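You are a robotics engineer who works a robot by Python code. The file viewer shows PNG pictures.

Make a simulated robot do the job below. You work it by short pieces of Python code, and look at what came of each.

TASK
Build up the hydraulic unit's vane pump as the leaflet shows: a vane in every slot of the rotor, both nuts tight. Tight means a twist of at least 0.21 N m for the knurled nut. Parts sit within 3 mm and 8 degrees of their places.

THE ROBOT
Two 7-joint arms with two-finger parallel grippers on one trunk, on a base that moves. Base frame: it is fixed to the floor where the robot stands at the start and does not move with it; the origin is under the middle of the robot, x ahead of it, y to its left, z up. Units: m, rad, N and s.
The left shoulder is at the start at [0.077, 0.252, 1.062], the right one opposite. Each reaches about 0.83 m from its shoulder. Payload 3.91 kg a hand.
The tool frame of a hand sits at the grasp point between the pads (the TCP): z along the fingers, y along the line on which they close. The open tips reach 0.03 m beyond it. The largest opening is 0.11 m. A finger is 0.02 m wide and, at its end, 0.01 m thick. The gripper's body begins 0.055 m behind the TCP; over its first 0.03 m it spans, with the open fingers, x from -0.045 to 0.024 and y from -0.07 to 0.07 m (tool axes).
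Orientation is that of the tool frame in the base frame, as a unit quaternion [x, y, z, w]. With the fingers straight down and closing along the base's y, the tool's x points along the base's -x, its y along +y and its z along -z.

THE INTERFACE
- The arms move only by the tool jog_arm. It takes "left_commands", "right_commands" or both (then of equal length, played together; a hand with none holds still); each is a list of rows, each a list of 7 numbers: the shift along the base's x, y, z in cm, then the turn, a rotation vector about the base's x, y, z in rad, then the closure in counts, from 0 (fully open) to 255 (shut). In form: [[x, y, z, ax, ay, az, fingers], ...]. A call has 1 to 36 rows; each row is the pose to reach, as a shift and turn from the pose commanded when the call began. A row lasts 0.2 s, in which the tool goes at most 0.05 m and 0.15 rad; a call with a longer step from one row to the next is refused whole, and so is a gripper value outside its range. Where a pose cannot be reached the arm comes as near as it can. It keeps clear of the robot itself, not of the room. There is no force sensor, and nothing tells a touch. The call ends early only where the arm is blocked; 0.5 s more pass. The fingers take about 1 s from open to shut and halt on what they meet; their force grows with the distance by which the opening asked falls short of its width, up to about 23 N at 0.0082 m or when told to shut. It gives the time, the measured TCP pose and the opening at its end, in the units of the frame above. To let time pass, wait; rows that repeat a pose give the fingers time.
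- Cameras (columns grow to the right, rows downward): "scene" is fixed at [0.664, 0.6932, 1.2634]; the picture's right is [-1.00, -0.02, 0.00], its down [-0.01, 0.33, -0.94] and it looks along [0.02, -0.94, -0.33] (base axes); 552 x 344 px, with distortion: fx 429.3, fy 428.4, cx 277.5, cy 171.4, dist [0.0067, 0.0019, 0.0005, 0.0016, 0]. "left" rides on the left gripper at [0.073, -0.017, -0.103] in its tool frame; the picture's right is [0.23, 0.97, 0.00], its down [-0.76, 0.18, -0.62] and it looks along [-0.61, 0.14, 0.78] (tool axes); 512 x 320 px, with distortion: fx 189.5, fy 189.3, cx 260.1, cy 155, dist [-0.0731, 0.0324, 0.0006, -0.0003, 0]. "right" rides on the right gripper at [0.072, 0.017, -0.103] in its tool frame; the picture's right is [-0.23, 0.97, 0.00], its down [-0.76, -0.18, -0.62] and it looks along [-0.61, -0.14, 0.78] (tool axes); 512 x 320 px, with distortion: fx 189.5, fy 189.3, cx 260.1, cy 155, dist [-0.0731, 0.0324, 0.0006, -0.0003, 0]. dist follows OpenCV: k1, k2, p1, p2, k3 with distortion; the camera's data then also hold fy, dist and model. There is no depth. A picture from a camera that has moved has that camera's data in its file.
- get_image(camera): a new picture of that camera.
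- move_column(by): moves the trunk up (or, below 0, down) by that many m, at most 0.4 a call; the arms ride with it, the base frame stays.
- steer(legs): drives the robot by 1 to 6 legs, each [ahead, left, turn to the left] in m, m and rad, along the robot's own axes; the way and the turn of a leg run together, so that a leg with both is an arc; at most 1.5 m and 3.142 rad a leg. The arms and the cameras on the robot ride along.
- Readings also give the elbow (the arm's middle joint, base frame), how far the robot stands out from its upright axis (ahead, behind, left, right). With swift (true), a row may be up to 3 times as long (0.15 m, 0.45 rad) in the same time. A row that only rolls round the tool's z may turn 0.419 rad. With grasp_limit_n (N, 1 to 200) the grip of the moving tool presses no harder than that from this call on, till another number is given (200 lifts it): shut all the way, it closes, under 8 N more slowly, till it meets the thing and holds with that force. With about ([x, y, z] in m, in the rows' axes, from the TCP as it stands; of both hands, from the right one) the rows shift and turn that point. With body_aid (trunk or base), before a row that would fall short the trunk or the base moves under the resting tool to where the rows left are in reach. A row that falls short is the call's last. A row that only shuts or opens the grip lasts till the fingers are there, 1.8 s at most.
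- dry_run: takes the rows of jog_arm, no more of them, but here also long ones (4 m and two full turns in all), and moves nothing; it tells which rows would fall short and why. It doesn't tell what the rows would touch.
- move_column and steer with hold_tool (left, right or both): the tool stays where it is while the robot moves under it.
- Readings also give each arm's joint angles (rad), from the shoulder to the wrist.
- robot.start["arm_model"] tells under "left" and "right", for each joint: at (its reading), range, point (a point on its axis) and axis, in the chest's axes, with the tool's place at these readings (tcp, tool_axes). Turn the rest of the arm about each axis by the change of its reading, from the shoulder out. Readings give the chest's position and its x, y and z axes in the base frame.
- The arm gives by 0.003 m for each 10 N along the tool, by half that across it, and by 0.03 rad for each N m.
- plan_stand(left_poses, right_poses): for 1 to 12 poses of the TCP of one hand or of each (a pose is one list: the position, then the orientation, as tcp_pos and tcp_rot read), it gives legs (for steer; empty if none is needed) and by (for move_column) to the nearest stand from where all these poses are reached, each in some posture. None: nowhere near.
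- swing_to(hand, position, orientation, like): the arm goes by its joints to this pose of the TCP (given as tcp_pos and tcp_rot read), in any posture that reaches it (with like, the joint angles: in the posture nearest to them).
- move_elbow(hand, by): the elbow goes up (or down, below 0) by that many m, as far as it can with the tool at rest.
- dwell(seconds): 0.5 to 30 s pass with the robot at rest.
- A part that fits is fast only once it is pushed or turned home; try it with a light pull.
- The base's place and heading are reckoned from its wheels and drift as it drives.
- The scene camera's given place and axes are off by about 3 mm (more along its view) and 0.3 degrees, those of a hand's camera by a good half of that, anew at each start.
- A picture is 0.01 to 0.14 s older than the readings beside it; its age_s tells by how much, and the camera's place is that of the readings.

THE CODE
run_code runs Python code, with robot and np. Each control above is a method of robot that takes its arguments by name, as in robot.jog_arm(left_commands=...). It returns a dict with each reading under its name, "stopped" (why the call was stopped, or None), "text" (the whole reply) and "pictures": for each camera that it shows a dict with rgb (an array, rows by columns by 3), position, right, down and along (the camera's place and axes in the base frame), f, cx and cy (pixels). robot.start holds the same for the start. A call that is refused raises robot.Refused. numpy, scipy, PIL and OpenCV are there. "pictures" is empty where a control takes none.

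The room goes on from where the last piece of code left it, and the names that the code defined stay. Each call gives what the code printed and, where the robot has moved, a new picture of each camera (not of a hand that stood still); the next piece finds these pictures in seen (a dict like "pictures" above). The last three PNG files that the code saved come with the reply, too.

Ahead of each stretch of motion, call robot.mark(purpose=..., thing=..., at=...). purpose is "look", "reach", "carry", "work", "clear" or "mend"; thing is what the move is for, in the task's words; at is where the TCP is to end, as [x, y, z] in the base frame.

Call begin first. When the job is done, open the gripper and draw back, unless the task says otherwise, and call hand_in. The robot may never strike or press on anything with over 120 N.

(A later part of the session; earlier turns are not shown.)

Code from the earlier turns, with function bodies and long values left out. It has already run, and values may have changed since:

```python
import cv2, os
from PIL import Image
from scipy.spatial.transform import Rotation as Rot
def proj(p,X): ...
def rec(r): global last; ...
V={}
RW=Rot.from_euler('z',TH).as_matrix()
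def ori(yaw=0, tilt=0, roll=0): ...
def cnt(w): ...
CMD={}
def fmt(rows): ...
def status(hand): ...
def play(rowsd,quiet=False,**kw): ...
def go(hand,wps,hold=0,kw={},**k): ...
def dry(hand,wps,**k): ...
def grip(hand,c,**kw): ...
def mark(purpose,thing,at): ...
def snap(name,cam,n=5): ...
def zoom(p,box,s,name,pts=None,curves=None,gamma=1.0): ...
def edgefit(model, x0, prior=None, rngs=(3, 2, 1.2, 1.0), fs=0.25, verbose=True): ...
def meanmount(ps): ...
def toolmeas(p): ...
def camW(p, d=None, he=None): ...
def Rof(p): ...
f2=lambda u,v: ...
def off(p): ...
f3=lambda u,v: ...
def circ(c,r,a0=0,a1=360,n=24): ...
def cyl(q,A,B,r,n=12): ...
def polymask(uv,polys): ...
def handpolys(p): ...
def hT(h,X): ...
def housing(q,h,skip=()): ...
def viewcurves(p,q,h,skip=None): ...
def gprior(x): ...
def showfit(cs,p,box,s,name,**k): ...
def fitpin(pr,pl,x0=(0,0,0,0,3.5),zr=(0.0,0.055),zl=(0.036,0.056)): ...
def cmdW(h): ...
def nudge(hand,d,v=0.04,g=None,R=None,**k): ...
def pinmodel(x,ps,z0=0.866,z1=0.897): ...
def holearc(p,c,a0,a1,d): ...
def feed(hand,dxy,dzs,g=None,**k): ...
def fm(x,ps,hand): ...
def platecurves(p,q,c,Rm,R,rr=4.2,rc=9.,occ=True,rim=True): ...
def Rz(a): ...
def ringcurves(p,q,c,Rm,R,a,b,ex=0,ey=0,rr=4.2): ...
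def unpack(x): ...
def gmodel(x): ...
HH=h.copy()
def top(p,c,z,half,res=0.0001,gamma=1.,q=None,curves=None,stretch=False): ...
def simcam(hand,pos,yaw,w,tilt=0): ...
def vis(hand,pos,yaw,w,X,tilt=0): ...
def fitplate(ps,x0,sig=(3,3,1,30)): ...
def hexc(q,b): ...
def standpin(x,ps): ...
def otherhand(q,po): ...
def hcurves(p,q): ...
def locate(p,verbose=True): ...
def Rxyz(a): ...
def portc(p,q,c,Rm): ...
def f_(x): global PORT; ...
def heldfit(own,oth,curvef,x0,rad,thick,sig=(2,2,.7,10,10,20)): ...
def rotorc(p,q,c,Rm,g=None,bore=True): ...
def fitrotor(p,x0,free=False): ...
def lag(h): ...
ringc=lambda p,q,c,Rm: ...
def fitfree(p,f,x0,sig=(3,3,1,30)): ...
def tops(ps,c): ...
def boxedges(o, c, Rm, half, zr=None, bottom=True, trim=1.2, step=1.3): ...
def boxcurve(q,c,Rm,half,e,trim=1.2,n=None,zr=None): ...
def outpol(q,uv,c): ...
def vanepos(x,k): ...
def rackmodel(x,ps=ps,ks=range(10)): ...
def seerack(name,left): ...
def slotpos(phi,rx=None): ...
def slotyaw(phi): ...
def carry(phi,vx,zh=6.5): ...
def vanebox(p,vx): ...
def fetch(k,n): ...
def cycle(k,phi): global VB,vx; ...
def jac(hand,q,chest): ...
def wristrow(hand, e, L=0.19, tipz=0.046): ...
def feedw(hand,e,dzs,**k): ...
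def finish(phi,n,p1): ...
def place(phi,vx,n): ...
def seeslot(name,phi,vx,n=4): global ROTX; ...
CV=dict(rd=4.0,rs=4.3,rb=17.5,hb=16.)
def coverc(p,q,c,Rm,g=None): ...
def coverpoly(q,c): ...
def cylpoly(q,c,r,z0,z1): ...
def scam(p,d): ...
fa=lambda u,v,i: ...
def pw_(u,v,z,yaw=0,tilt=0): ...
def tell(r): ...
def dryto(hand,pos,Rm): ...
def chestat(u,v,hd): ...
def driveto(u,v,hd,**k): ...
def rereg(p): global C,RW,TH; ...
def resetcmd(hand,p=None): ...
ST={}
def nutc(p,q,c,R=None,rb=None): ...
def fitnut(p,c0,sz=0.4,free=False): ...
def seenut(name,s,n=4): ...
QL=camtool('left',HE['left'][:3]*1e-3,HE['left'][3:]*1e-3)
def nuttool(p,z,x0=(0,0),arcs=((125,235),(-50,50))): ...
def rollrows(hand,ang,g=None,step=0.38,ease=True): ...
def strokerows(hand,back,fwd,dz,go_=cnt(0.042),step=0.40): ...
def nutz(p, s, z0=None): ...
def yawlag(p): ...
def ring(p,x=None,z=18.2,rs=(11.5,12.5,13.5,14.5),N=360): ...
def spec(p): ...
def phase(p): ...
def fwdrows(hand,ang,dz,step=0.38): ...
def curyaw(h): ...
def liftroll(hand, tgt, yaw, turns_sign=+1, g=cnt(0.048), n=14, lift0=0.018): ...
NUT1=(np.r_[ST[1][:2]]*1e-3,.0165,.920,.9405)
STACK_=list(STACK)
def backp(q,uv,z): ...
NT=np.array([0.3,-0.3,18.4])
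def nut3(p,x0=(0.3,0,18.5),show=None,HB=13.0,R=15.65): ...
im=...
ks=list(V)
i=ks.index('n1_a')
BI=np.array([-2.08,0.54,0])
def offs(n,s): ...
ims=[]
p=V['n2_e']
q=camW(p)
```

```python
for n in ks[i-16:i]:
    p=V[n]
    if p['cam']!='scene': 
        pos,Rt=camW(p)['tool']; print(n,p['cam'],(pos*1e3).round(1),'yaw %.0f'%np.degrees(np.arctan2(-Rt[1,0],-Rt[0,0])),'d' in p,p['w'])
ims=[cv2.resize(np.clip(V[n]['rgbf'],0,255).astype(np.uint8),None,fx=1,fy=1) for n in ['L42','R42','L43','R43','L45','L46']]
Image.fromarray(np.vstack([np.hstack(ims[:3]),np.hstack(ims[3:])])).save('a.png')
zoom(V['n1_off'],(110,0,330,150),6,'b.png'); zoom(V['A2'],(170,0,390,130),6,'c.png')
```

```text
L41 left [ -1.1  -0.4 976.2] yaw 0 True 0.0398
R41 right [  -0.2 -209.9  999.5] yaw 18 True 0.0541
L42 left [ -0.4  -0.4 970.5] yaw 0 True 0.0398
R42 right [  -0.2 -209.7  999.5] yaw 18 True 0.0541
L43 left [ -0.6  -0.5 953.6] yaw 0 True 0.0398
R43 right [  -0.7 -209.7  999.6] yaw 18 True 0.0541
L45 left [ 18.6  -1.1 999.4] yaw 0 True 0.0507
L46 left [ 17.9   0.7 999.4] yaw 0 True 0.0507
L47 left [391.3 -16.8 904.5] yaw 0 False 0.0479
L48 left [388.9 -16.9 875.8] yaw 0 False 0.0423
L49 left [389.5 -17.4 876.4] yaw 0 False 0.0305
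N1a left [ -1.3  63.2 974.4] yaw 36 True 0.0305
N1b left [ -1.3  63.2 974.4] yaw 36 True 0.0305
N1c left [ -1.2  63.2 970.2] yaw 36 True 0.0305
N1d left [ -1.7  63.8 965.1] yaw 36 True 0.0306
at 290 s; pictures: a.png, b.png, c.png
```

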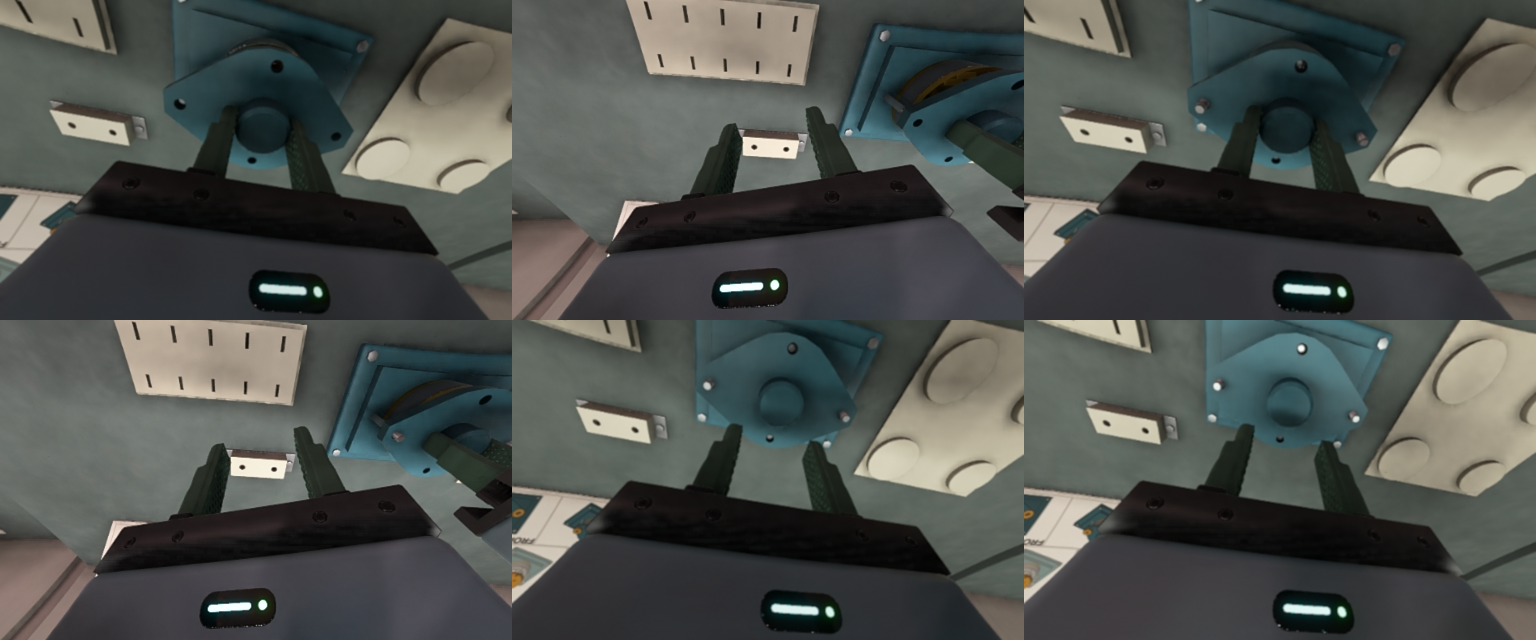

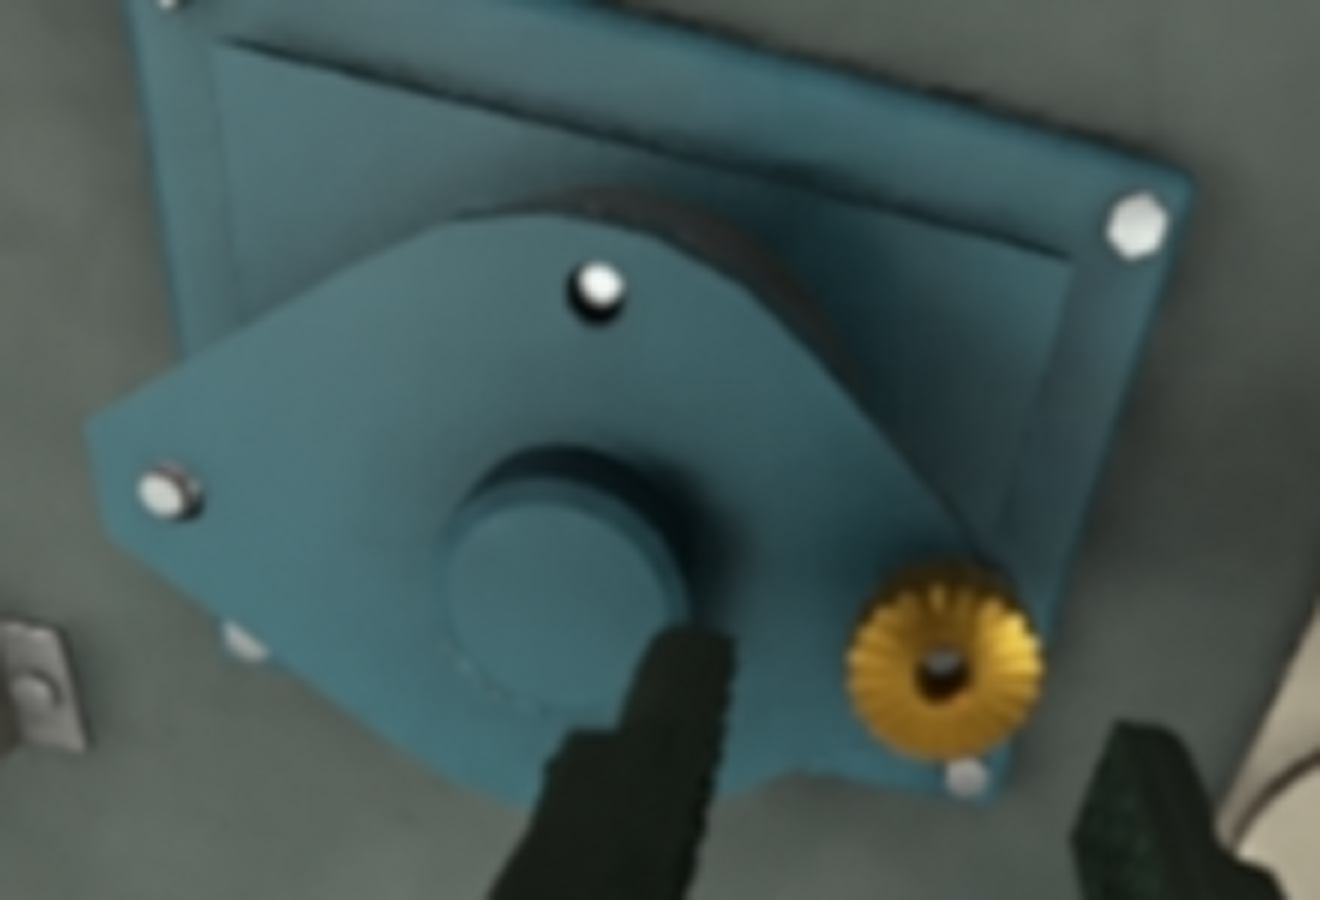

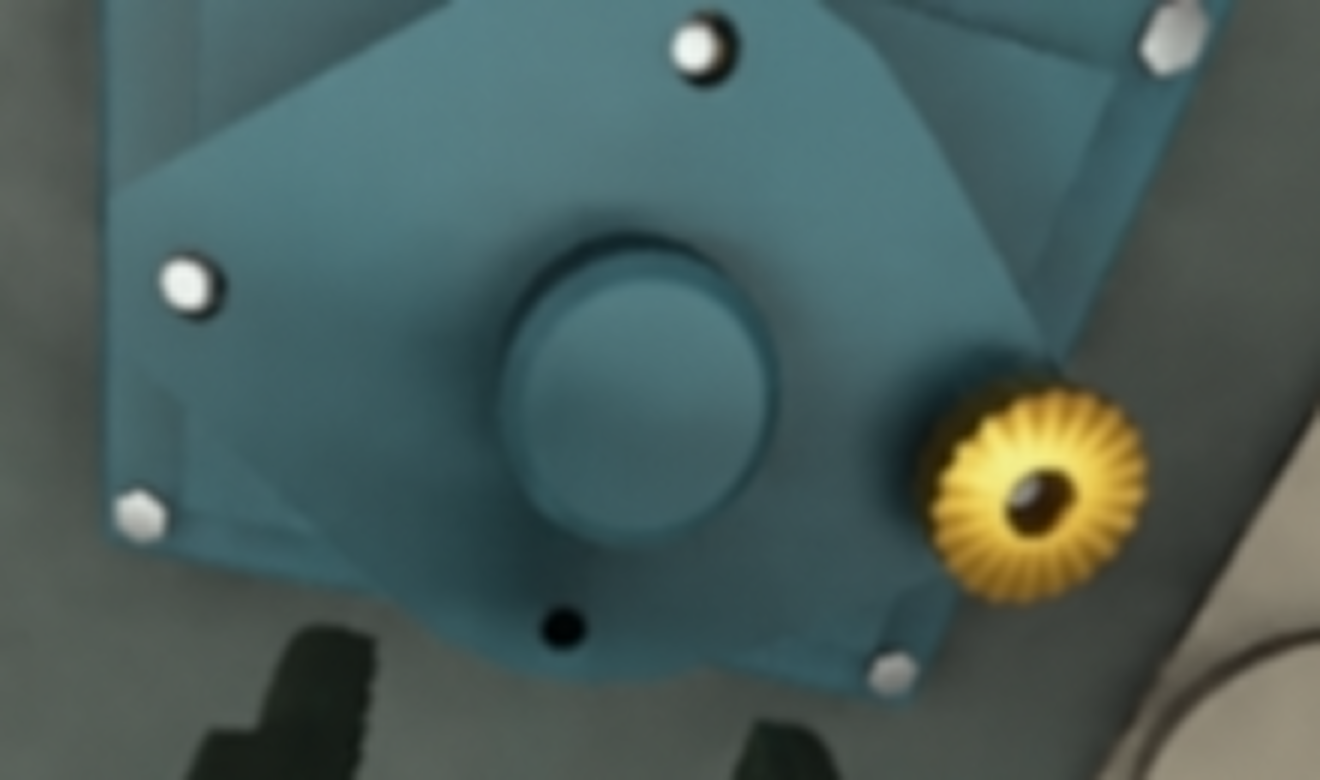

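```python
print(CV)
def fitcover(ns,x0=(-1.1,-0.3,920.4,0,0,0),occ=None,use=('cF','cB','cR','cL','boss'),rngs=(3,2,1.5,1.2)):
    ps=[V[n] for n in ns]
    for p in ps:
        p.pop('pm',None); q=camW(p); p['occ']=[]
        if occ:
            p['occ']=[cylpoly(q,*NUT1)]
        if p['w']<0.033:
            pos,Rt=q['tool']; c=pos*1e3+Rt@NT; p['occ'].append(cylpoly(q,c*1e-3,.0175,c[2]*1e-3-.02,c[2]*1e-3))
    idx=[i for i,k in enumerate(('cF','cB','cR','cL','boss')) if k in use]
    def m(x):
        out=[]
        for p in ps:
            cs=coverc(p,camW(p),x[:3]*1e-3,Rot.from_rotvec(x[3:]*1e-3).as_matrix()); out+=[cs[i] for i in idx]
        return out
    x=edgefit(m,x0,lambda x:(x-np.array(x0))/[3,3,10,100,100,30],rngs=rngs,verbose=False)
    print(ns,x.round(2),'sd',edgefit.sd.round(2),'n',sum(o[2].sum() for o in edgefit.ob)); return x,m
ims=[]
for ns,occ in ((['L45'],0),(['L46'],0),(['L45','L46'],0),(['n1_off'],1),(['A2'],1),(['n1_off','A2'],1)):
    x,m=fitcover(ns,occ=occ,use=('cF','cB','boss'))
for n in ['L45','L46','n1_off','A2']:
    p=V[n]; q=camW(p); uv=proj(q,ST[-1][None,:3]*1e-3)[0]; b=(int(uv[0])-20,int(uv[1])-20,int(uv[0])+20,int(uv[1])+20)
    ims.append(zoom(p,b,9,None,curves=[proj(q,circ(np.r_[ST[-1][:2],920.4]*1e-3,.0046,n=24))]))
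Image.fromarray(np.hstack(ims)).save('a.png')
```

```text
{'rd': 4.0, 'rs': 4.0, 'rb': 20.0, 'hb': 17.0}
['L45'] [ -0.64  -0.5  920.03  -0.7    8.66  -0.13] sd [0.08 0.07 0.28 5.68 3.45 1.45] n 57
['L46'] [ -0.24  -0.07 918.65  -8.25  -7.3   -2.04] sd [0.1  0.05 0.27 4.31 2.85 1.13] n 62
['L45', 'L46'] [ -0.37  -0.2  919.04  -6.68  -1.8   -0.98] sd [0.12 0.07 0.31 5.11 3.34 1.44] n 118
['n1_off'] [ -0.57  -1.49 919.32 -95.49  58.95 -25.36] sd [ 0.26  0.79  1.03 31.42 13.04 15.92] n 32
['A2'] [  -0.88   -1.26  924.14 -153.21   -0.12   40.43] sd [0.13 0.1  0.44 6.66 5.53 2.29] n 52
['n1_off', 'A2'] [ -0.74   0.3  923.69 -61.33   4.73   2.85] sd [0.07 0.07 0.2  5.3  3.16 1.79] n 94
at 290 s; pictures: a.png
```

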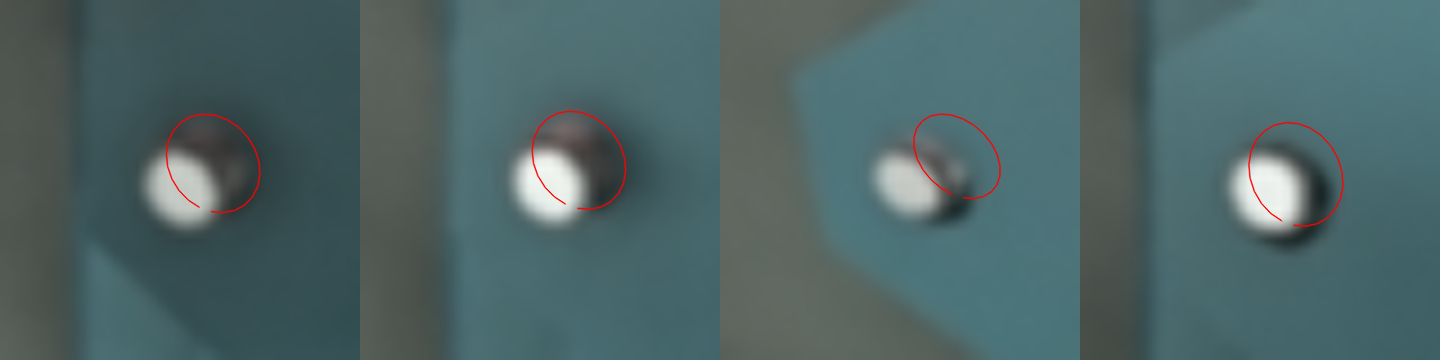

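```python
for ns in (['n1_a'],['n1_c'],['n1_d'],['n1_e'],['n1_f'],['n1_h'],['n1_j'],['n1_m'],['n1_l']):
    x,m=fitcover(ns,occ=0,use=('cF','cB','boss'),x0=(-0.8,-0.2,921.5,0,0,0),rngs=(4,3,2,1.5,1.2))
for ns in (['n1_j','n1_m','n1_l'],):
    x,m=fitcover(ns,occ=0,use=('cF','cB','boss'),x0=(-0.8,-0.2,923.5,-60,0,0))
im=np.hstack([zoom(V[n],(150,0,350,130),3,None) for n in ['n1_h','n1_j']]); 
im2=np.hstack([zoom(V['n1_i'],(210,30,410,160),3,None,gamma=0.7),zoom(V['n2_e'],(180,30,380,160),3,None,gamma=0.7)])
Image.fromarray(np.vstack([im,im2])).save('a.png')
```

```text
['n1_a'] [ -0.55  -1.09 917.71   8.58 -64.58  18.65] sd [ 0.28  0.08  0.56 12.08  6.89  1.9 ] n 41
['n1_c'] [ -0.9   -1.32 918.07 -46.33 -70.33  18.01] sd [0.15 0.05 0.31 8.28 3.49 1.27] n 39
['n1_d'] [ -0.85  -0.21 921.02  28.95   5.31   1.38] sd [ 0.06  0.08  0.22 10.17  4.28  1.91] n 51
['n1_e'] [ -1.01  -0.43 921.2   26.94   2.76   3.13] sd [ 0.06  0.06  0.2  13.19  4.34  1.57] n 48
['n1_f'] [ -0.76  -0.27 921.21  28.82   4.71   2.06] sd [0.05 0.07 0.17 8.31 3.19 1.68] n 53
['n1_h'] [ -0.83  -0.43 921.27  25.61   2.3    1.34] sd [ 0.07  0.08  0.23 11.89  4.48  2.04] n 53
['n1_j'] [ -0.93   0.52 923.69 105.35  -3.53   2.64] sd [ 0.16  0.1   0.33 14.43 11.16  2.39] n 42
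['n1_m'] [ -1.18  -0.72 921.87 -20.8   27.64 -28.02] sd [ 0.14  0.09  0.43 14.61  6.41  2.14] n 38
['n1_l'] [  0.53   0.1  923.58 -35.58  39.74 -19.21] sd [ 0.15  0.08  0.31 11.48  4.28  1.76] n 34
['n1_j', 'n1_m', 'n1_l'] [ -0.84   0.8  922.88 108.38   8.04   3.35] sd [0.1  0.07 0.24 8.59 5.56 1.63] n 120
at 290 s; pictures: a.png
```

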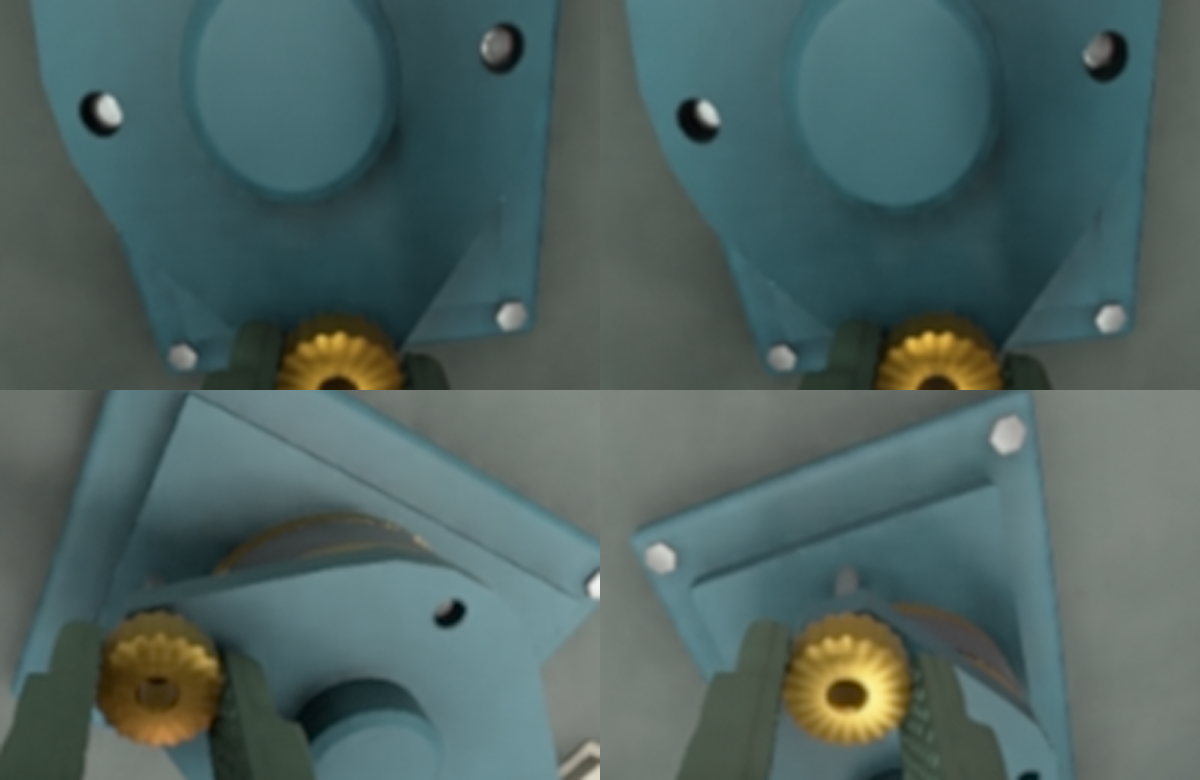

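```python
p=V['n1_i']; q=camW(p); pos,Rt=q['tool']; c=pos*1e3+Rt@NT
p['occ']=[cylpoly(q,*s_) for s_ in STACK_]+[cylpoly(q,c*1e-3,.0165,c[2]*1e-3-.02,c[2]*1e-3)]; locate(p)
def tiltpose(a,base=(-0.8,-0.3,920.4),piv=50,th=11.5):
    # the cover pivoting on the stack's left edge by a (mrad; right ear up)
    P0=np.array([base[0],base[1]+piv,base[2]-th]); Rm=Rot.from_rotvec([-a*1e-3,0,0]).as_matrix()
    return P0+Rm@(np.array(base)-P0),Rm
def fittilt(n,occ=0,a0=(0,30,60,80),use=('cF','cB','boss')):
    p=V[n]; p.pop('pm',None); q=camW(p); p['occ']=[cylpoly(q,*NUT1)] if occ else []
    if p['w']<0.033:
        pos,Rt=q['tool']; c=pos*1e3+Rt@NT; p['occ'].append(cylpoly(q,c*1e-3,.0175,c[2]*1e-3-.02,c[2]*1e-3))
    idx=[i for i,k in enumerate(('cF','cB','cR','cL','boss')) if k in use]
    def m(x):
        c,Rm=tiltpose(x[0],(x[1],x[2],920.4)); cs=coverc(p,q,c*1e-3,Rm); return [cs[i] for i in idx]
    out=[]
    for a in a0:
        x=edgefit(m,[a,-0.8,-0.3],lambda x:[(x[1]+.8)/.2,(x[2]+.3)/.2],rngs=(2.5,2,1.5,1.2),verbose=False); out.append((x.round(1).tolist(),int(sum(o[2].sum() for o in edgefit.ob))))
    print(n,out); return x,m
for n,o in (('L45',0),('L46',0),('n1_d',0),('n1_h',0),('n1_i',0),('n1_j',0),('n1_m',0),('n1_off',1),('A2',1)): fittilt(n,o)
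p=V['n1_i']; q=camW(p)
ims=[]
for a in (0,65):
    c,Rm=tiltpose(a); ims.append(zoom(p,(230,60,410,200),4,None,gamma=0.7,curves=[cc for _,cc,_ in coverc(p,q,c*1e-3,Rm)]))
Image.fromarray(np.hstack(ims)).save('a.png')
```

```text
n 90 of 192 med err px 0.216 rms 0.38
n1_i d [ 0.98  0.11 -0.65  1.18 -0.72  5.47] tool [ -2.25  63.27 956.43] cmd-tool [0.68 1.28 1.92] sd [0.19 0.17 0.33]
L45 [([-10.6, -0.6, -0.3], 59), ([-10.6, -0.6, -0.3], 59), ([-10.6, -0.6, -0.3], 59), ([-11.0, -0.6, -0.3], 60)]
L46 [([-2.7, -0.8, -0.1], 62), ([-2.7, -0.8, -0.1], 62), ([-2.7, -0.8, -0.1], 62), ([-2.7, -0.8, -0.1], 62)]
n1_d [([0.7, -0.9, -0.4], 52), ([0.7, -0.9, -0.4], 52), ([0.7, -0.9, -0.4], 52), ([0.7, -0.9, -0.4], 52)]
n1_h [([1.8, -0.8, -0.6], 52), ([1.7, -0.8, -0.6], 52), ([1.8, -0.8, -0.6], 52), ([1.8, -0.8, -0.6], 52)]
n1_i [([23.7, -1.5, -0.4], 29), ([23.7, -1.5, -0.4], 29), ([23.7, -1.5, -0.4], 29), ([23.7, -1.5, -0.4], 29)]
n1_j [([60.7, -0.8, -0.2], 43), ([60.7, -0.8, -0.2], 43), ([60.7, -0.8, -0.2], 43), ([60.7, -0.8, -0.2], 43)]
n1_m [([12.3, -0.5, -0.2], 29), ([63.9, -1.0, -0.3], 51), ([63.9, -1.0, -0.3], 51), ([63.9, -1.0, -0.3], 51)]
n1_off [([49.3, -0.7, -0.6], 30), ([49.3, -0.7, -0.6], 30), ([49.0, -0.7, -0.6], 30), ([51.9, -0.7, -0.6], 32)]
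A2 [([62.9, -0.7, -0.5], 62), ([62.9, -0.7, -0.5], 62), ([62.9, -0.7, -0.5], 62), ([62.9, -0.7, -0.5], 62)]
at 290 s; pictures: a.png
```

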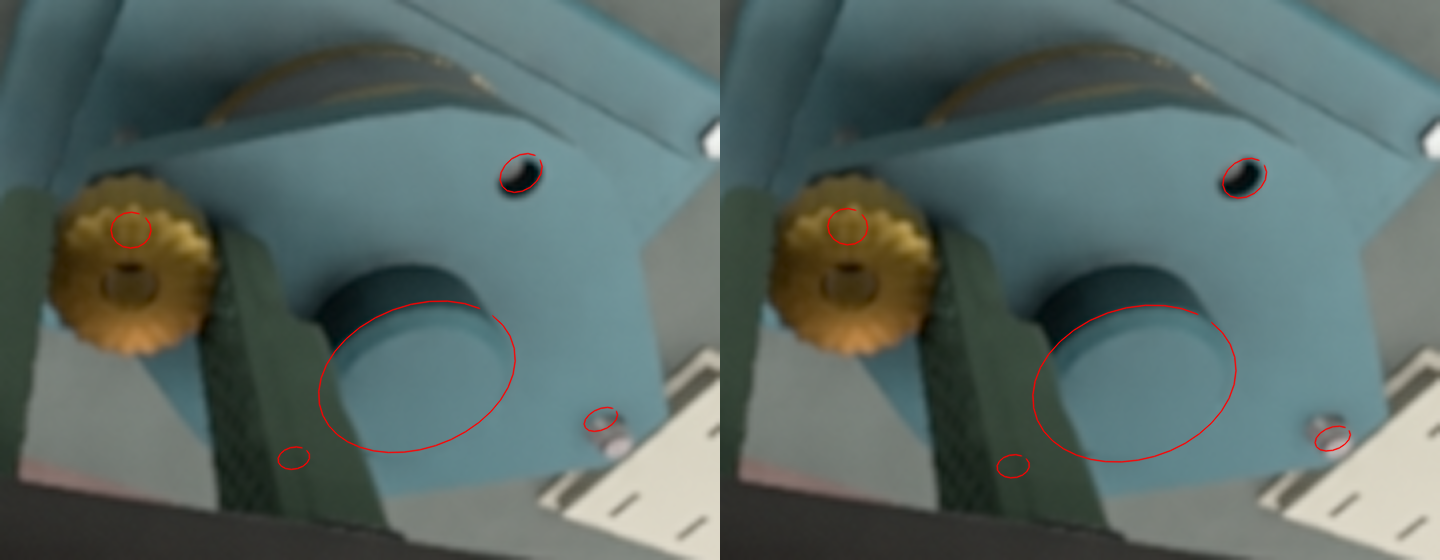

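```python
for n in ('n1_a','n1_c'): fittilt(n,0)
print(dryto('left',(-0.0003,0.0646,0.9575),CMD['left'][1]))
mark('mend','rest the second knurled nut on its stud to free the hand for the tilted cover',cmdW('left')+[0,0,-0.0014])
feed('left',[-0.3,0],[-0.8,-1.4])
p,e,h=seenut('n2_f',-1); offs('n2_f',-1)
```

```text
n1_a [([-0.5, -0.6, -0.5], 47), ([-0.5, -0.6, -0.5], 47), ([-0.5, -0.6, -0.5], 47), ([-0.5, -0.6, -0.5], 47)]
n1_c [([-5.1, -0.5, -0.5], 48), ([-5.1, -0.5, -0.5], 48), ([-5.1, -0.5, -0.5], 48), ([117.0, -1.1, -0.3], 21)]
left hand would fall short: row 1 (row 1: joint 4 at its end (1 is at the shoulder); short by 0.056 m and 0.0 rad; the last pose is in reach with the trunk moved by -0.15 m; with body_aid the robot looks for a place from which the rows are in reach)
left t 290.4 tcpW [-0.0011 -0.0651  0.965 ] meas-cmd mm [-1.8 -1.8 -0.4] rot mrad [-1.4 -1.5  1.6] w 0.0311 q [2.149, 0.668, -1.288, 2.293, 1.782, -1.778, -2.826] 
n2_f n 88 sd [0.17 0.14 0.19] tool [ -0.75 -63.91 965.24] need [-0.39  0.33] nut bottom over stud top -3.66 cmd-tool [1.38 0.65 0.16]
n2_f tool [ -0.75 -63.91 965.24] nut in tool [ 0.11 -0.34 20.92] nut-stud [ 0.52 -0.13] above seat 9.10 cmd-tool [1.38 0.65 0.16] 0.0311
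at 290 s; pictures: scene
```

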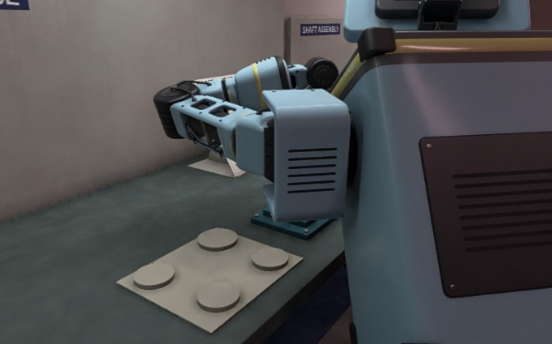

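```python
grip('left',cnt(0.046))
p,e,h=seenut('n2_g',-1); offs('n2_g',-1)
im=np.hstack([zoom(V[n],(215,75,310,165),6,None) for n in ['n2_f','n2_g']]); Image.fromarray(im).save('a.png')
```

```text
left t 291.0 tcpW [-0.001 -0.065  0.965] meas-cmd mm [-1.7 -1.8 -0.4] rot mrad [-1.4 -1.5 -0.4] w 0.0461 q [2.147, 0.668, -1.288, 2.293, 1.782, -1.778, -2.827] 
n2_g n 75 sd [0.23 0.21 0.3 ] tool [ -0.6  -64.04 965.35] need [-0.54  0.43] nut bottom over stud top -3.54 cmd-tool [1.22 0.78 0.05]
n2_g tool [ -0.6  -64.04 965.35] nut in tool [ 0.33  0.48 22.03] nut-stud [-0.14 -0.01] above seat 8.10 cmd-tool [1.22 0.78 0.05] 0.0461
at 291 s; pictures: scene, left, a.png
```

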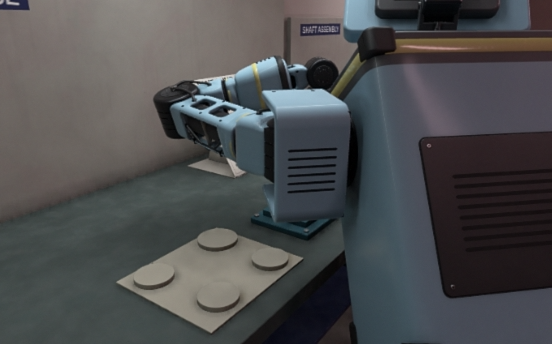

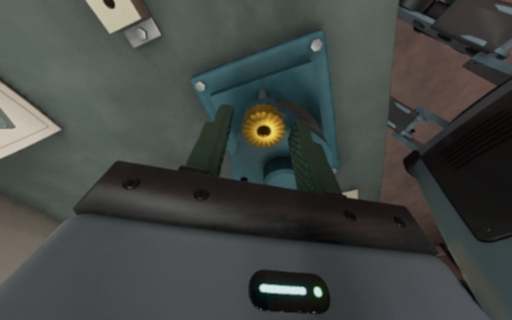

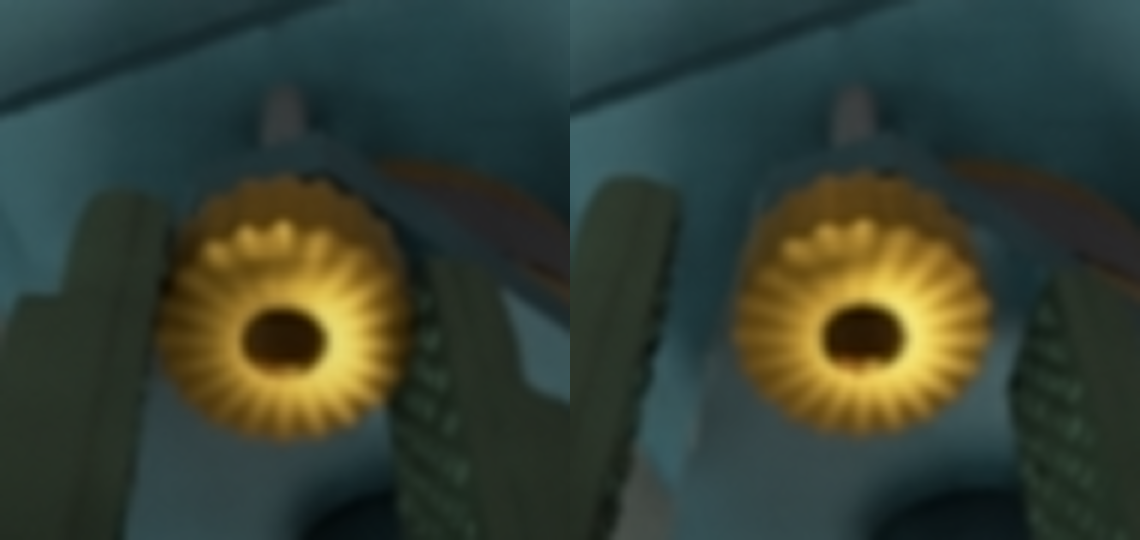

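```python
rows,ang=liftroll('left',(0.040,0.002,0.995),-130,g=cnt(0.046),n=10,lift0=0.020); rows=rows[1:]
print(ang,(rows[:,:3]@RW*1e3).round(1))
print(robot.dry_run(left_commands=fmt(rows))['text'])
```

```text
2.994739659408786 [[ 0.   0.   2.6]
 [ 0.   0.   7.7]
 [ 0.   0.  12.5]
 [ 0.   0.  17. ]
 [ 0.4  0.6 20.9]
 [ 7.7 12.8 24.2]
 [19.9 33.  26.8]
 [31.5 52.3 28.6]
 [38.5 63.7 29.5]
 [39.4 65.3 29.6]]
every row is in reach
at 291 s; pictures: scene
```

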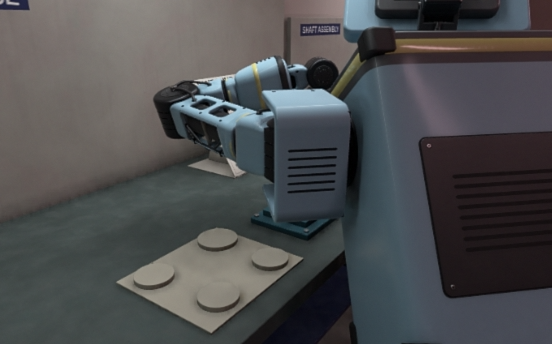

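```python
mark('mend','reach the first knurled nut to back it off',(-0.001,0.064,0.957))
play({'left':rows},swift=True)
r=driveto(-0.393,0.158,-44.7)
NUT2=(np.r_[ST[-1][:2]]*1e-3,.0175,.920,.948); STACK=STACK_+[NUT1,NUT2]
p=snap('B2','left',4); rereg(p); resetcmd('left',p); resetcmd('right'); p['cmd']=(CMD['left'][0].copy(),CMD['left'][1].copy())
status('left'); print(curyaw('left'))
x,m,rel=fitnut(p,[ST[1][0],ST[1][1],938.5],sz=0.3)
q=camW(p)
zoom(p,(130,0,450,200),3,'a.png',curves=[c for _,c,_ in hcurves(p,q)]+[c for _,c,_ in m(x)],gamma=0.8)
```

```text
left t 293.4 tcpW [0.0385 0.0007 0.994 ] meas-cmd mm [-1.5 -1.3 -1. ] rot mrad [-2.7  3.   0.5] w 0.0461 q [2.452, 0.965, -1.482, 2.386, 1.962, -1.672, -0.035] 
leg [-0.0729  0.0149] 0.0025533414352807426
stopped None robot [-0.3927  0.1582  0.    ] -44.96088724692363
n 122 of 192 med err px 0.179 rms 0.495
n 123 of 192 med err px 0.158 rms 0.223
drift [ 1.44  1.3   0.55  0.75  0.62 -0.94]
n 123 of 192 med err px 0.158 rms 0.223
B2 d [ 0.    0.    0.55  0.75  0.63 -0.  ] tool [ -0.94  65.93 994.68] cmd-tool [ 42.32 -62.67   0.32] sd [0.19 0.16 0.22]
left t 294.7 tcpW [-0.0003  0.0652  0.9939] meas-cmd mm [-0.6 -1.2 -1.4] rot mrad [-0.  -1.5 -0.2] w 0.0461 q [2.45, 0.963, -1.48, 2.386, 1.962, -1.672, -0.037] 
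-130.13078128604255
n 71 of 100 med err px 0.135 rms 0.186
[ -1.54  63.18 938.56  15.68   5.07] rel [ -0.59  -2.75 -56.12] in tool [-2.33  1.51 56.12]
at 295 s; pictures: scene, right, left, a.png
```

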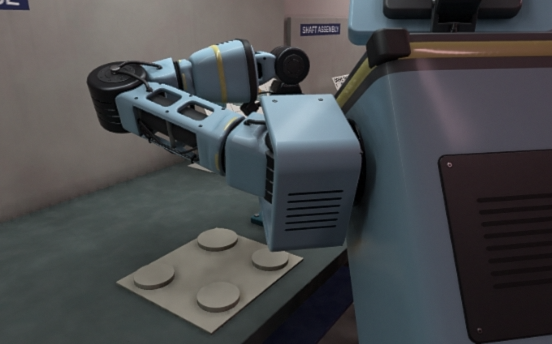

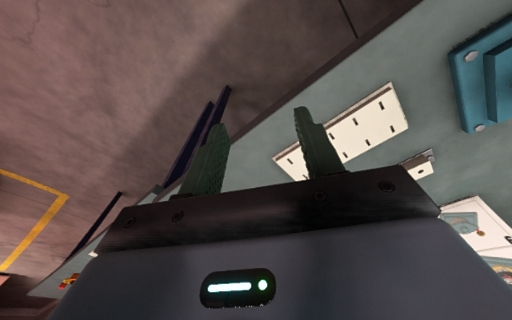

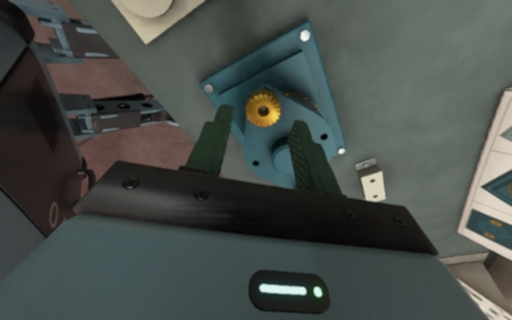

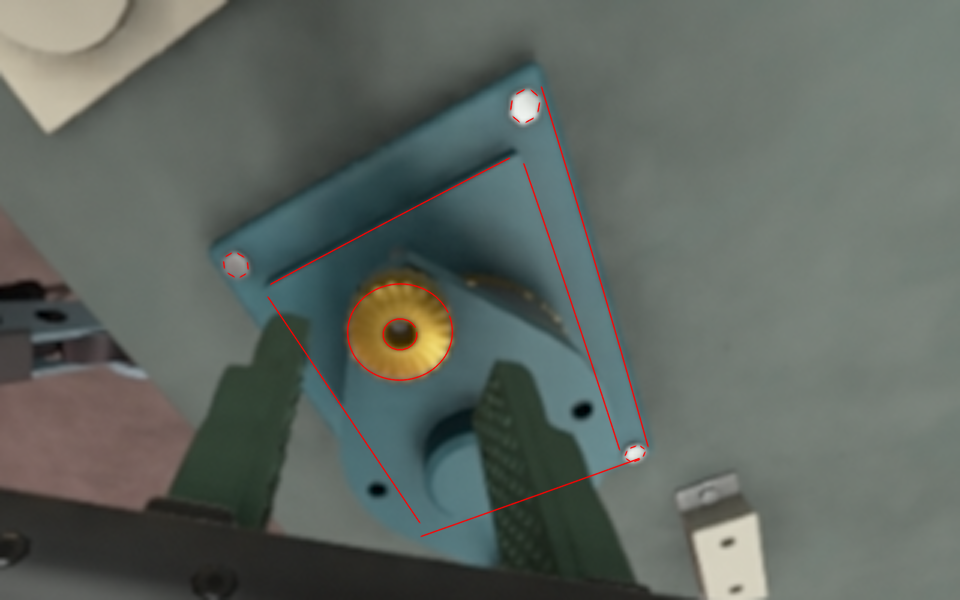

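```python
c=cmdW('left'); d=np.array([-0.45,-2.45,-37.6])*1e-3
go('left',[(c+[d[0],d[1],-0.018],None,None),(c+d,None,None)],v=0.06,acc=0.3)
p,e,h=seenut('m1_a',1); offs('m1_a',1); print(phase(p))
z=CMD['left'][1][:,2]
b=rollrows('left',-2.8,255,0.25)
for x in b: x[2]=0.4e-3*np.linalg.norm(x[3:6])/2.8
rows=np.vstack([np.r_[0,0,0,0,0,0,255],b]); print(robot.dry_run(left_commands=fmt(rows))['text'])
if np.abs(e).max()<1.3:
    mark('mend','back the first knurled nut off so that the cover lies flat',cmdW('left')+[0,0,0.0004])
    play({'left':rows})
    p,e,h=seenut('m1_b',1); offs('m1_b',1); print(phase(p),yawlag(p)); fittilt('m1_b',0)
    im=np.hstack([zoom(V[n],(110,0,350,170),3,None) for n in ['n1_a','m1_b']]); Image.fromarray(im).save('a.png')
```

```text
left t 296.0 tcpW [-0.0015  0.0644  0.9558] meas-cmd mm [-1.3  0.4 -1.9] rot mrad [-0.  -1.5  1.8] w 0.0461 q [2.367, 0.969, -1.527, 2.424, 1.845, -1.621, -0.021] 
m1_a n 110 sd [0.16 0.14 0.19] tool [ -1.57  63.56 956.61] need [ 0.47 -0.27] nut bottom over stud top -12.29 cmd-tool [1.38 0.42 1.07]
m1_a tool [ -1.57  63.56 956.61] nut in tool [ 1.57 -0.17 18.3 ] nut-stud [0.52 1.12] above seat 3.09 cmd-tool [1.38 0.42 1.07] 0.0461
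-3.4
every row is in reach
left t 299.4 tcpW [-0.001   0.0648  0.9578] meas-cmd mm [-0.8  0.8 -0.3] rot mrad [ 4.8 -8.4  2.5] w 0.0299 q [2.566, 0.958, -1.742, 2.423, 1.88, -1.518, 2.749] 
m1_b n 53 sd [0.06 0.07 0.07] tool [ -1.12  63.86 957.29] need [-0.15  0.19] nut bottom over stud top -11.61 cmd-tool [0.93 0.12 0.79]
m1_b tool [ -1.12  63.86 957.29] nut in tool [ 0.47 -0.18 21.19] nut-stud [-0.1  -0.23] above seat 0.87 cmd-tool [0.93 0.12 0.79] 0.0299
7.53 [ 3.5 -7.3  2.8]
m1_b [([-2.1, -0.6, -0.5], 48), ([-2.1, -0.6, -0.5], 48), ([-2.1, -0.6, -0.5], 48), ([-2.1, -0.6, -0.5], 48)]
at 299 s; pictures: scene, left, a.png
```

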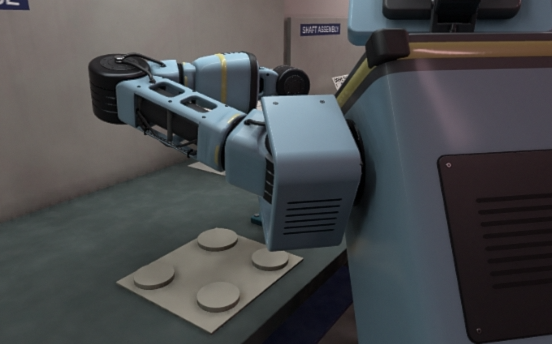

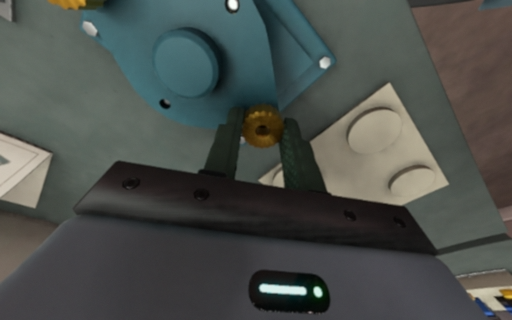

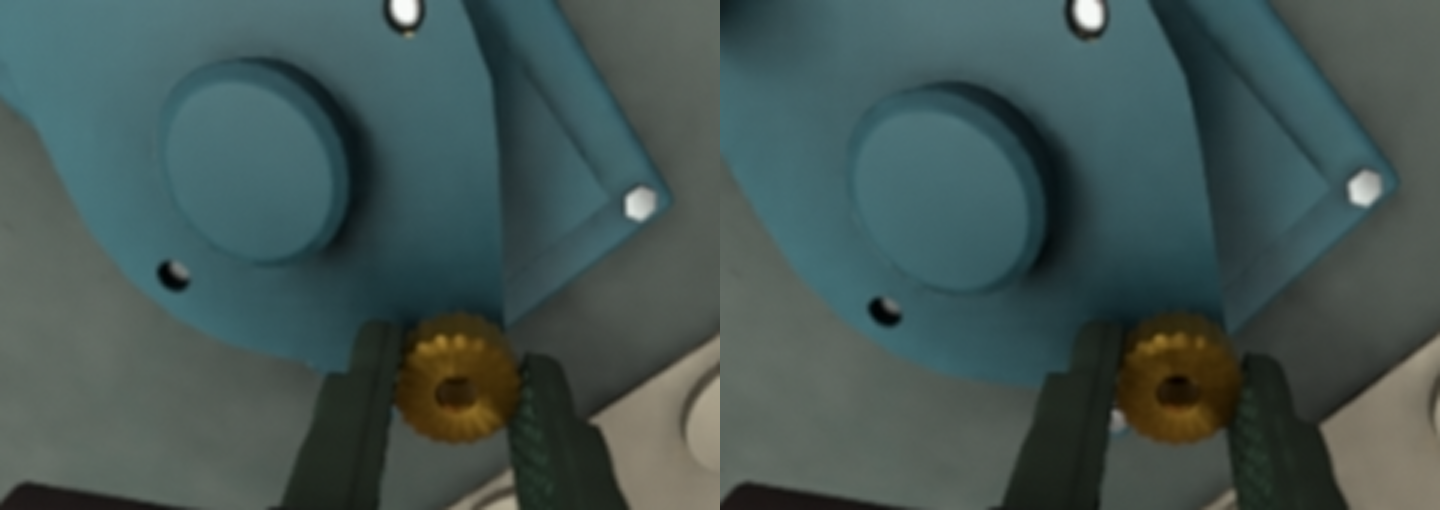

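```python
c=cmdW('left')
mark('reach','second knurled nut on the right stud',np.r_[ST[-1][:2]*1e-3,0.9635])
grip('left',cnt(0.046),quiet=True)
t=np.r_[ST[-1][:2]*1e-3,0.984]+[0.0012,0.0004,0.0005]
wps=[(c+[0,0,0.024],None,None,0.08),((c[0],c[1]-0.02,0.992),None,None,0.12),((t[0],t[1]+0.015,0.992),ori(37),None,0.16),(t,ori(38),None,0.08)]
dry('left',wps,acc=0.3)
go('left',wps,acc=0.3)
print(last["left joints allow a turn about the tool's z of"],last['left_elbow'])
p=snap('m2_a','left',4); q=camW(p); p['occ']=[cylpoly(q,*s_) for s_ in STACK]; locate(p)
x,m,rel=fitnut(p,[ST[-1][0],ST[-1][1],944.6],sz=1.5)
cam=camW(p)['position']*1e3; d=x[:3]-cam; k=((ST[-1][:2]-cam[:2])@d[:2])/(d[:2]@d[:2]); print('on axis',cam+k*d)
showfit(m(x),p,(190,50,340,170),7,'a.png',gamma=0.8)
```

```text
8 rows: every row is in reach
left t 302.1 tcpW [-0.0005 -0.0649  0.9842] meas-cmd mm [-0.7 -1.2 -0.3] rot mrad [-1.6 -1.2 -1.9] w 0.046 q [2.55, 0.588, -1.73, 2.0, 1.922, -1.504, 2.819] 
[5.934, -0.175] [0.8626, -0.1206, 1.1865]
n 108 of 216 med err px 0.138 rms 0.248
m2_a d [-1.74 -0.03  0.09 -1.74  1.54  1.41] tool [ -1.75 -64.48 984.42] cmd-tool [1.93 0.77 0.08] sd [0.15 0.12 0.16]
n 72 of 100 med err px 0.161 rms 0.326
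[ -0.18 -63.25 942.68  15.64   5.11] rel [  1.57   1.22 -41.74] in tool [-2.03  0.1  41.74]
on axis [ -0.9176 -64.1929 944.9682]
at 302 s; pictures: scene, left, a.png
```

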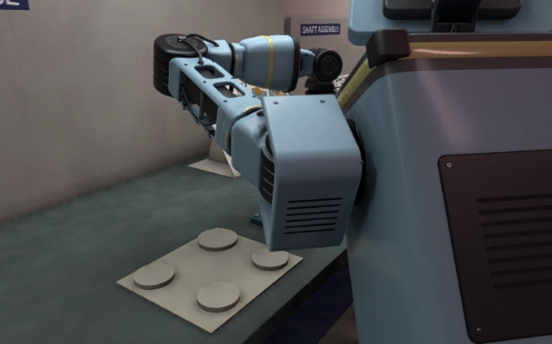

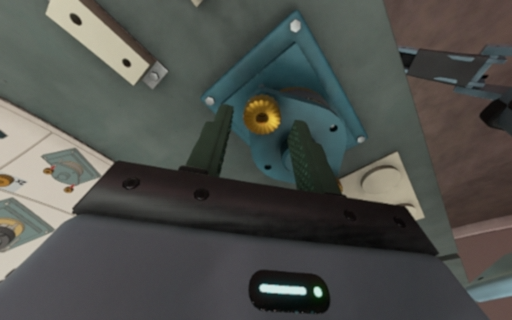

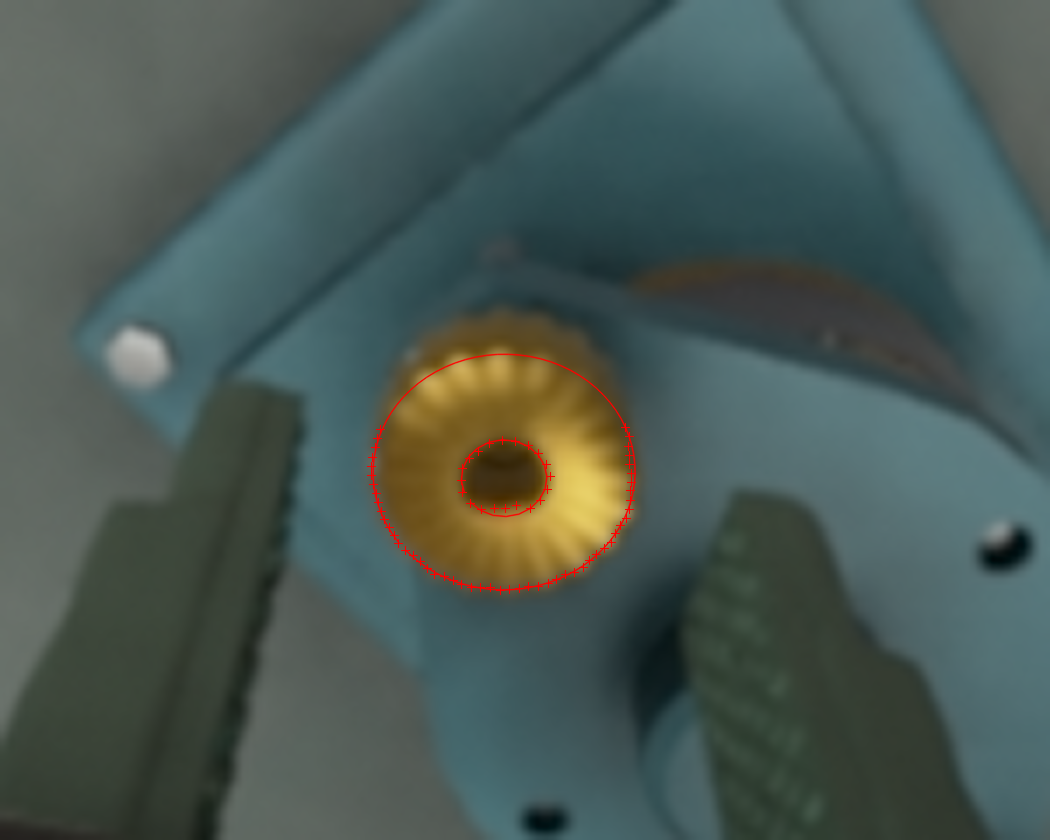

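```python
c=cmdW('left'); d=np.array([0.7,0.4,-21.2])*1e-3
go('left',[(c+[d[0],d[1],-0.010],None,None),(c+d,None,None)],v=0.05,acc=0.3)
p,e,h=seenut('m2_b',-1); offs('m2_b',-1); print(nutz(p,-1),phase(p))
pos,Rt=camW(p)['tool']; e0=ST[-1][:2]-(pos*1e3+Rt@[0,0,25])[:2]; print('axis error',e0)
zoom(p,(200,60,330,170),8,'a.png')
```

```text
left t 303.2 tcpW [-0.0003 -0.0647  0.9629] meas-cmd mm [-1.1 -1.4 -0.4] rot mrad [ 0.  -0.  -1.9] w 0.046 q [2.513, 0.592, -1.751, 2.021, 1.876, -1.473, 2.831] 
m2_b n 88 sd [0.15 0.14 0.19] tool [ -1.16 -64.41 963.03] need [0.14 0.77] nut bottom over stud top -5.87 cmd-tool [2.03 1.1  0.27]
m2_b tool [ -1.16 -64.41 963.03] nut in tool [ 0.85 -0.17 19.92] nut-stud [-0.68 -0.98] above seat 7.89 cmd-tool [2.03 1.1  0.27] 0.046
(np.float64(944.4135280538225), array([ 0.04, -0.03])) 3.5
axis error [0.1068 0.3291]
at 303 s; pictures: scene, left, a.png
```

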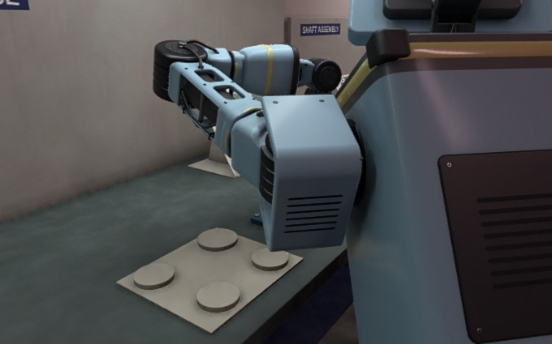

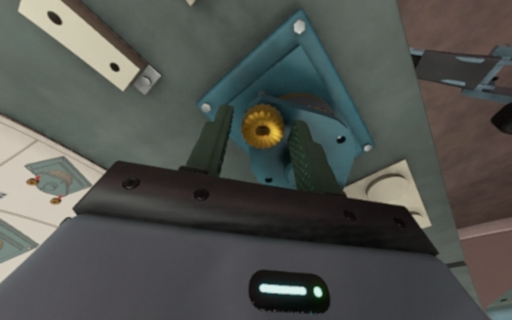

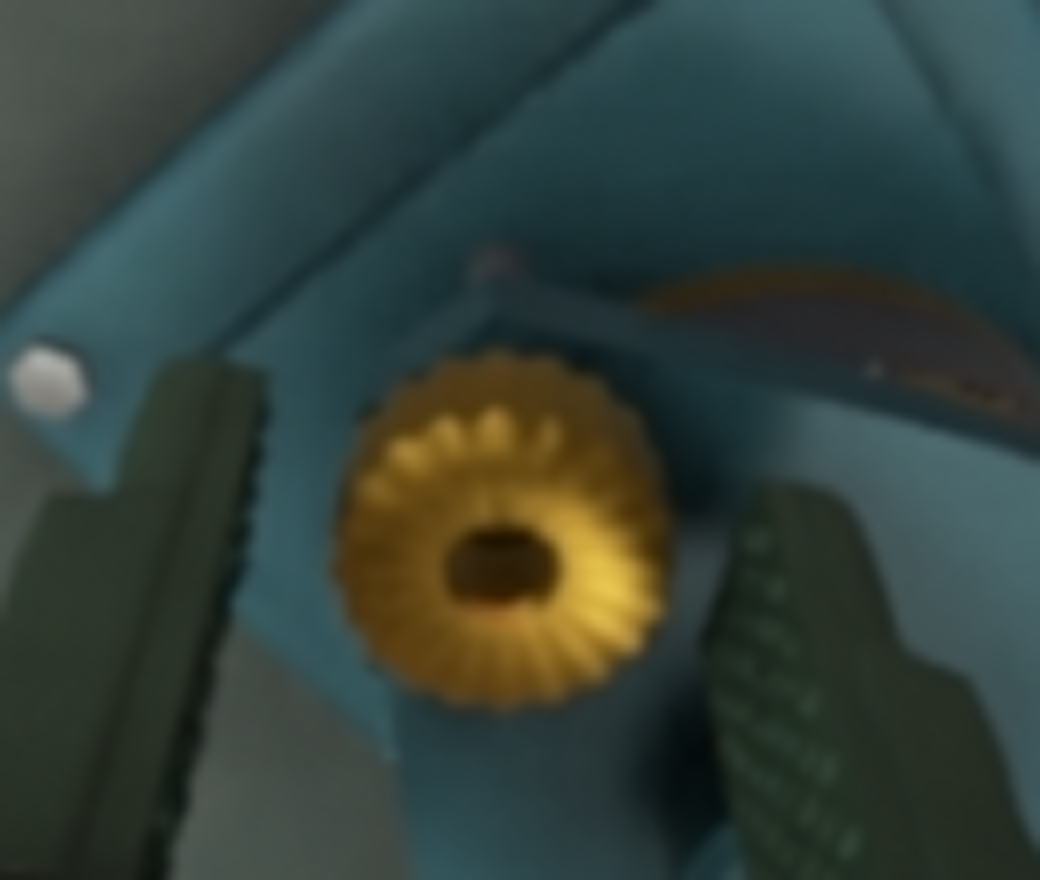

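```python
f=fwdrows('left',5.7,-0.6); sh=RW@np.array([0.05,0.2,-1.4])*1e-3; f[:,:3]+=sh
rows=np.vstack([np.r_[0,0,0,0,0,0,255],np.r_[sh,0,0,0,255],f])
print(robot.dry_run(left_commands=fmt(rows))['text'])
mark('work','screw the knurled nut down on the right stud',cmdW('left')+[0,0,-0.0013])
play({'left':rows})
print(last["left joints allow a turn about the tool's z of"],last['left_elbow'])
p,e,h=seenut('m2_c',-1); offs('m2_c',-1); print(nutz(p,-1),phase(p),yawlag(p))
zoom(p,(200,60,330,170),8,'a.png')
```

```text
every row is in reach
left t 307.7 tcpW [ 0.0002 -0.0622  0.9618] meas-cmd mm [-0.7  0.9  0.5] rot mrad [-0.4  2.8 -0.6] w 0.0302 q [2.171, 0.592, -1.377, 2.023, 1.707, -1.751, -2.808] 
[0.175, -6.109] [0.8678, -0.1439, 1.0903]
m2_c n 86 sd [0.18 0.17 0.2 ] tool [ -0.97 -64.38 962.  ] need [-0.12  0.72] nut bottom over stud top -6.90 cmd-tool [ 1.9   1.27 -0.7 ]
m2_c tool [ -0.97 -64.38 962.  ] nut in tool [ 0.15 -0.21 21.15] nut-stud [ 0.14 -0.51] above seat 5.62 cmd-tool [ 1.9   1.27 -0.7 ] 0.0302
(np.float64(943.1426322694417), array([-0.07,  0.  ])) 4.38 [-1.8  3.2 -0.5]
at 308 s; pictures: scene, left, a.png
```

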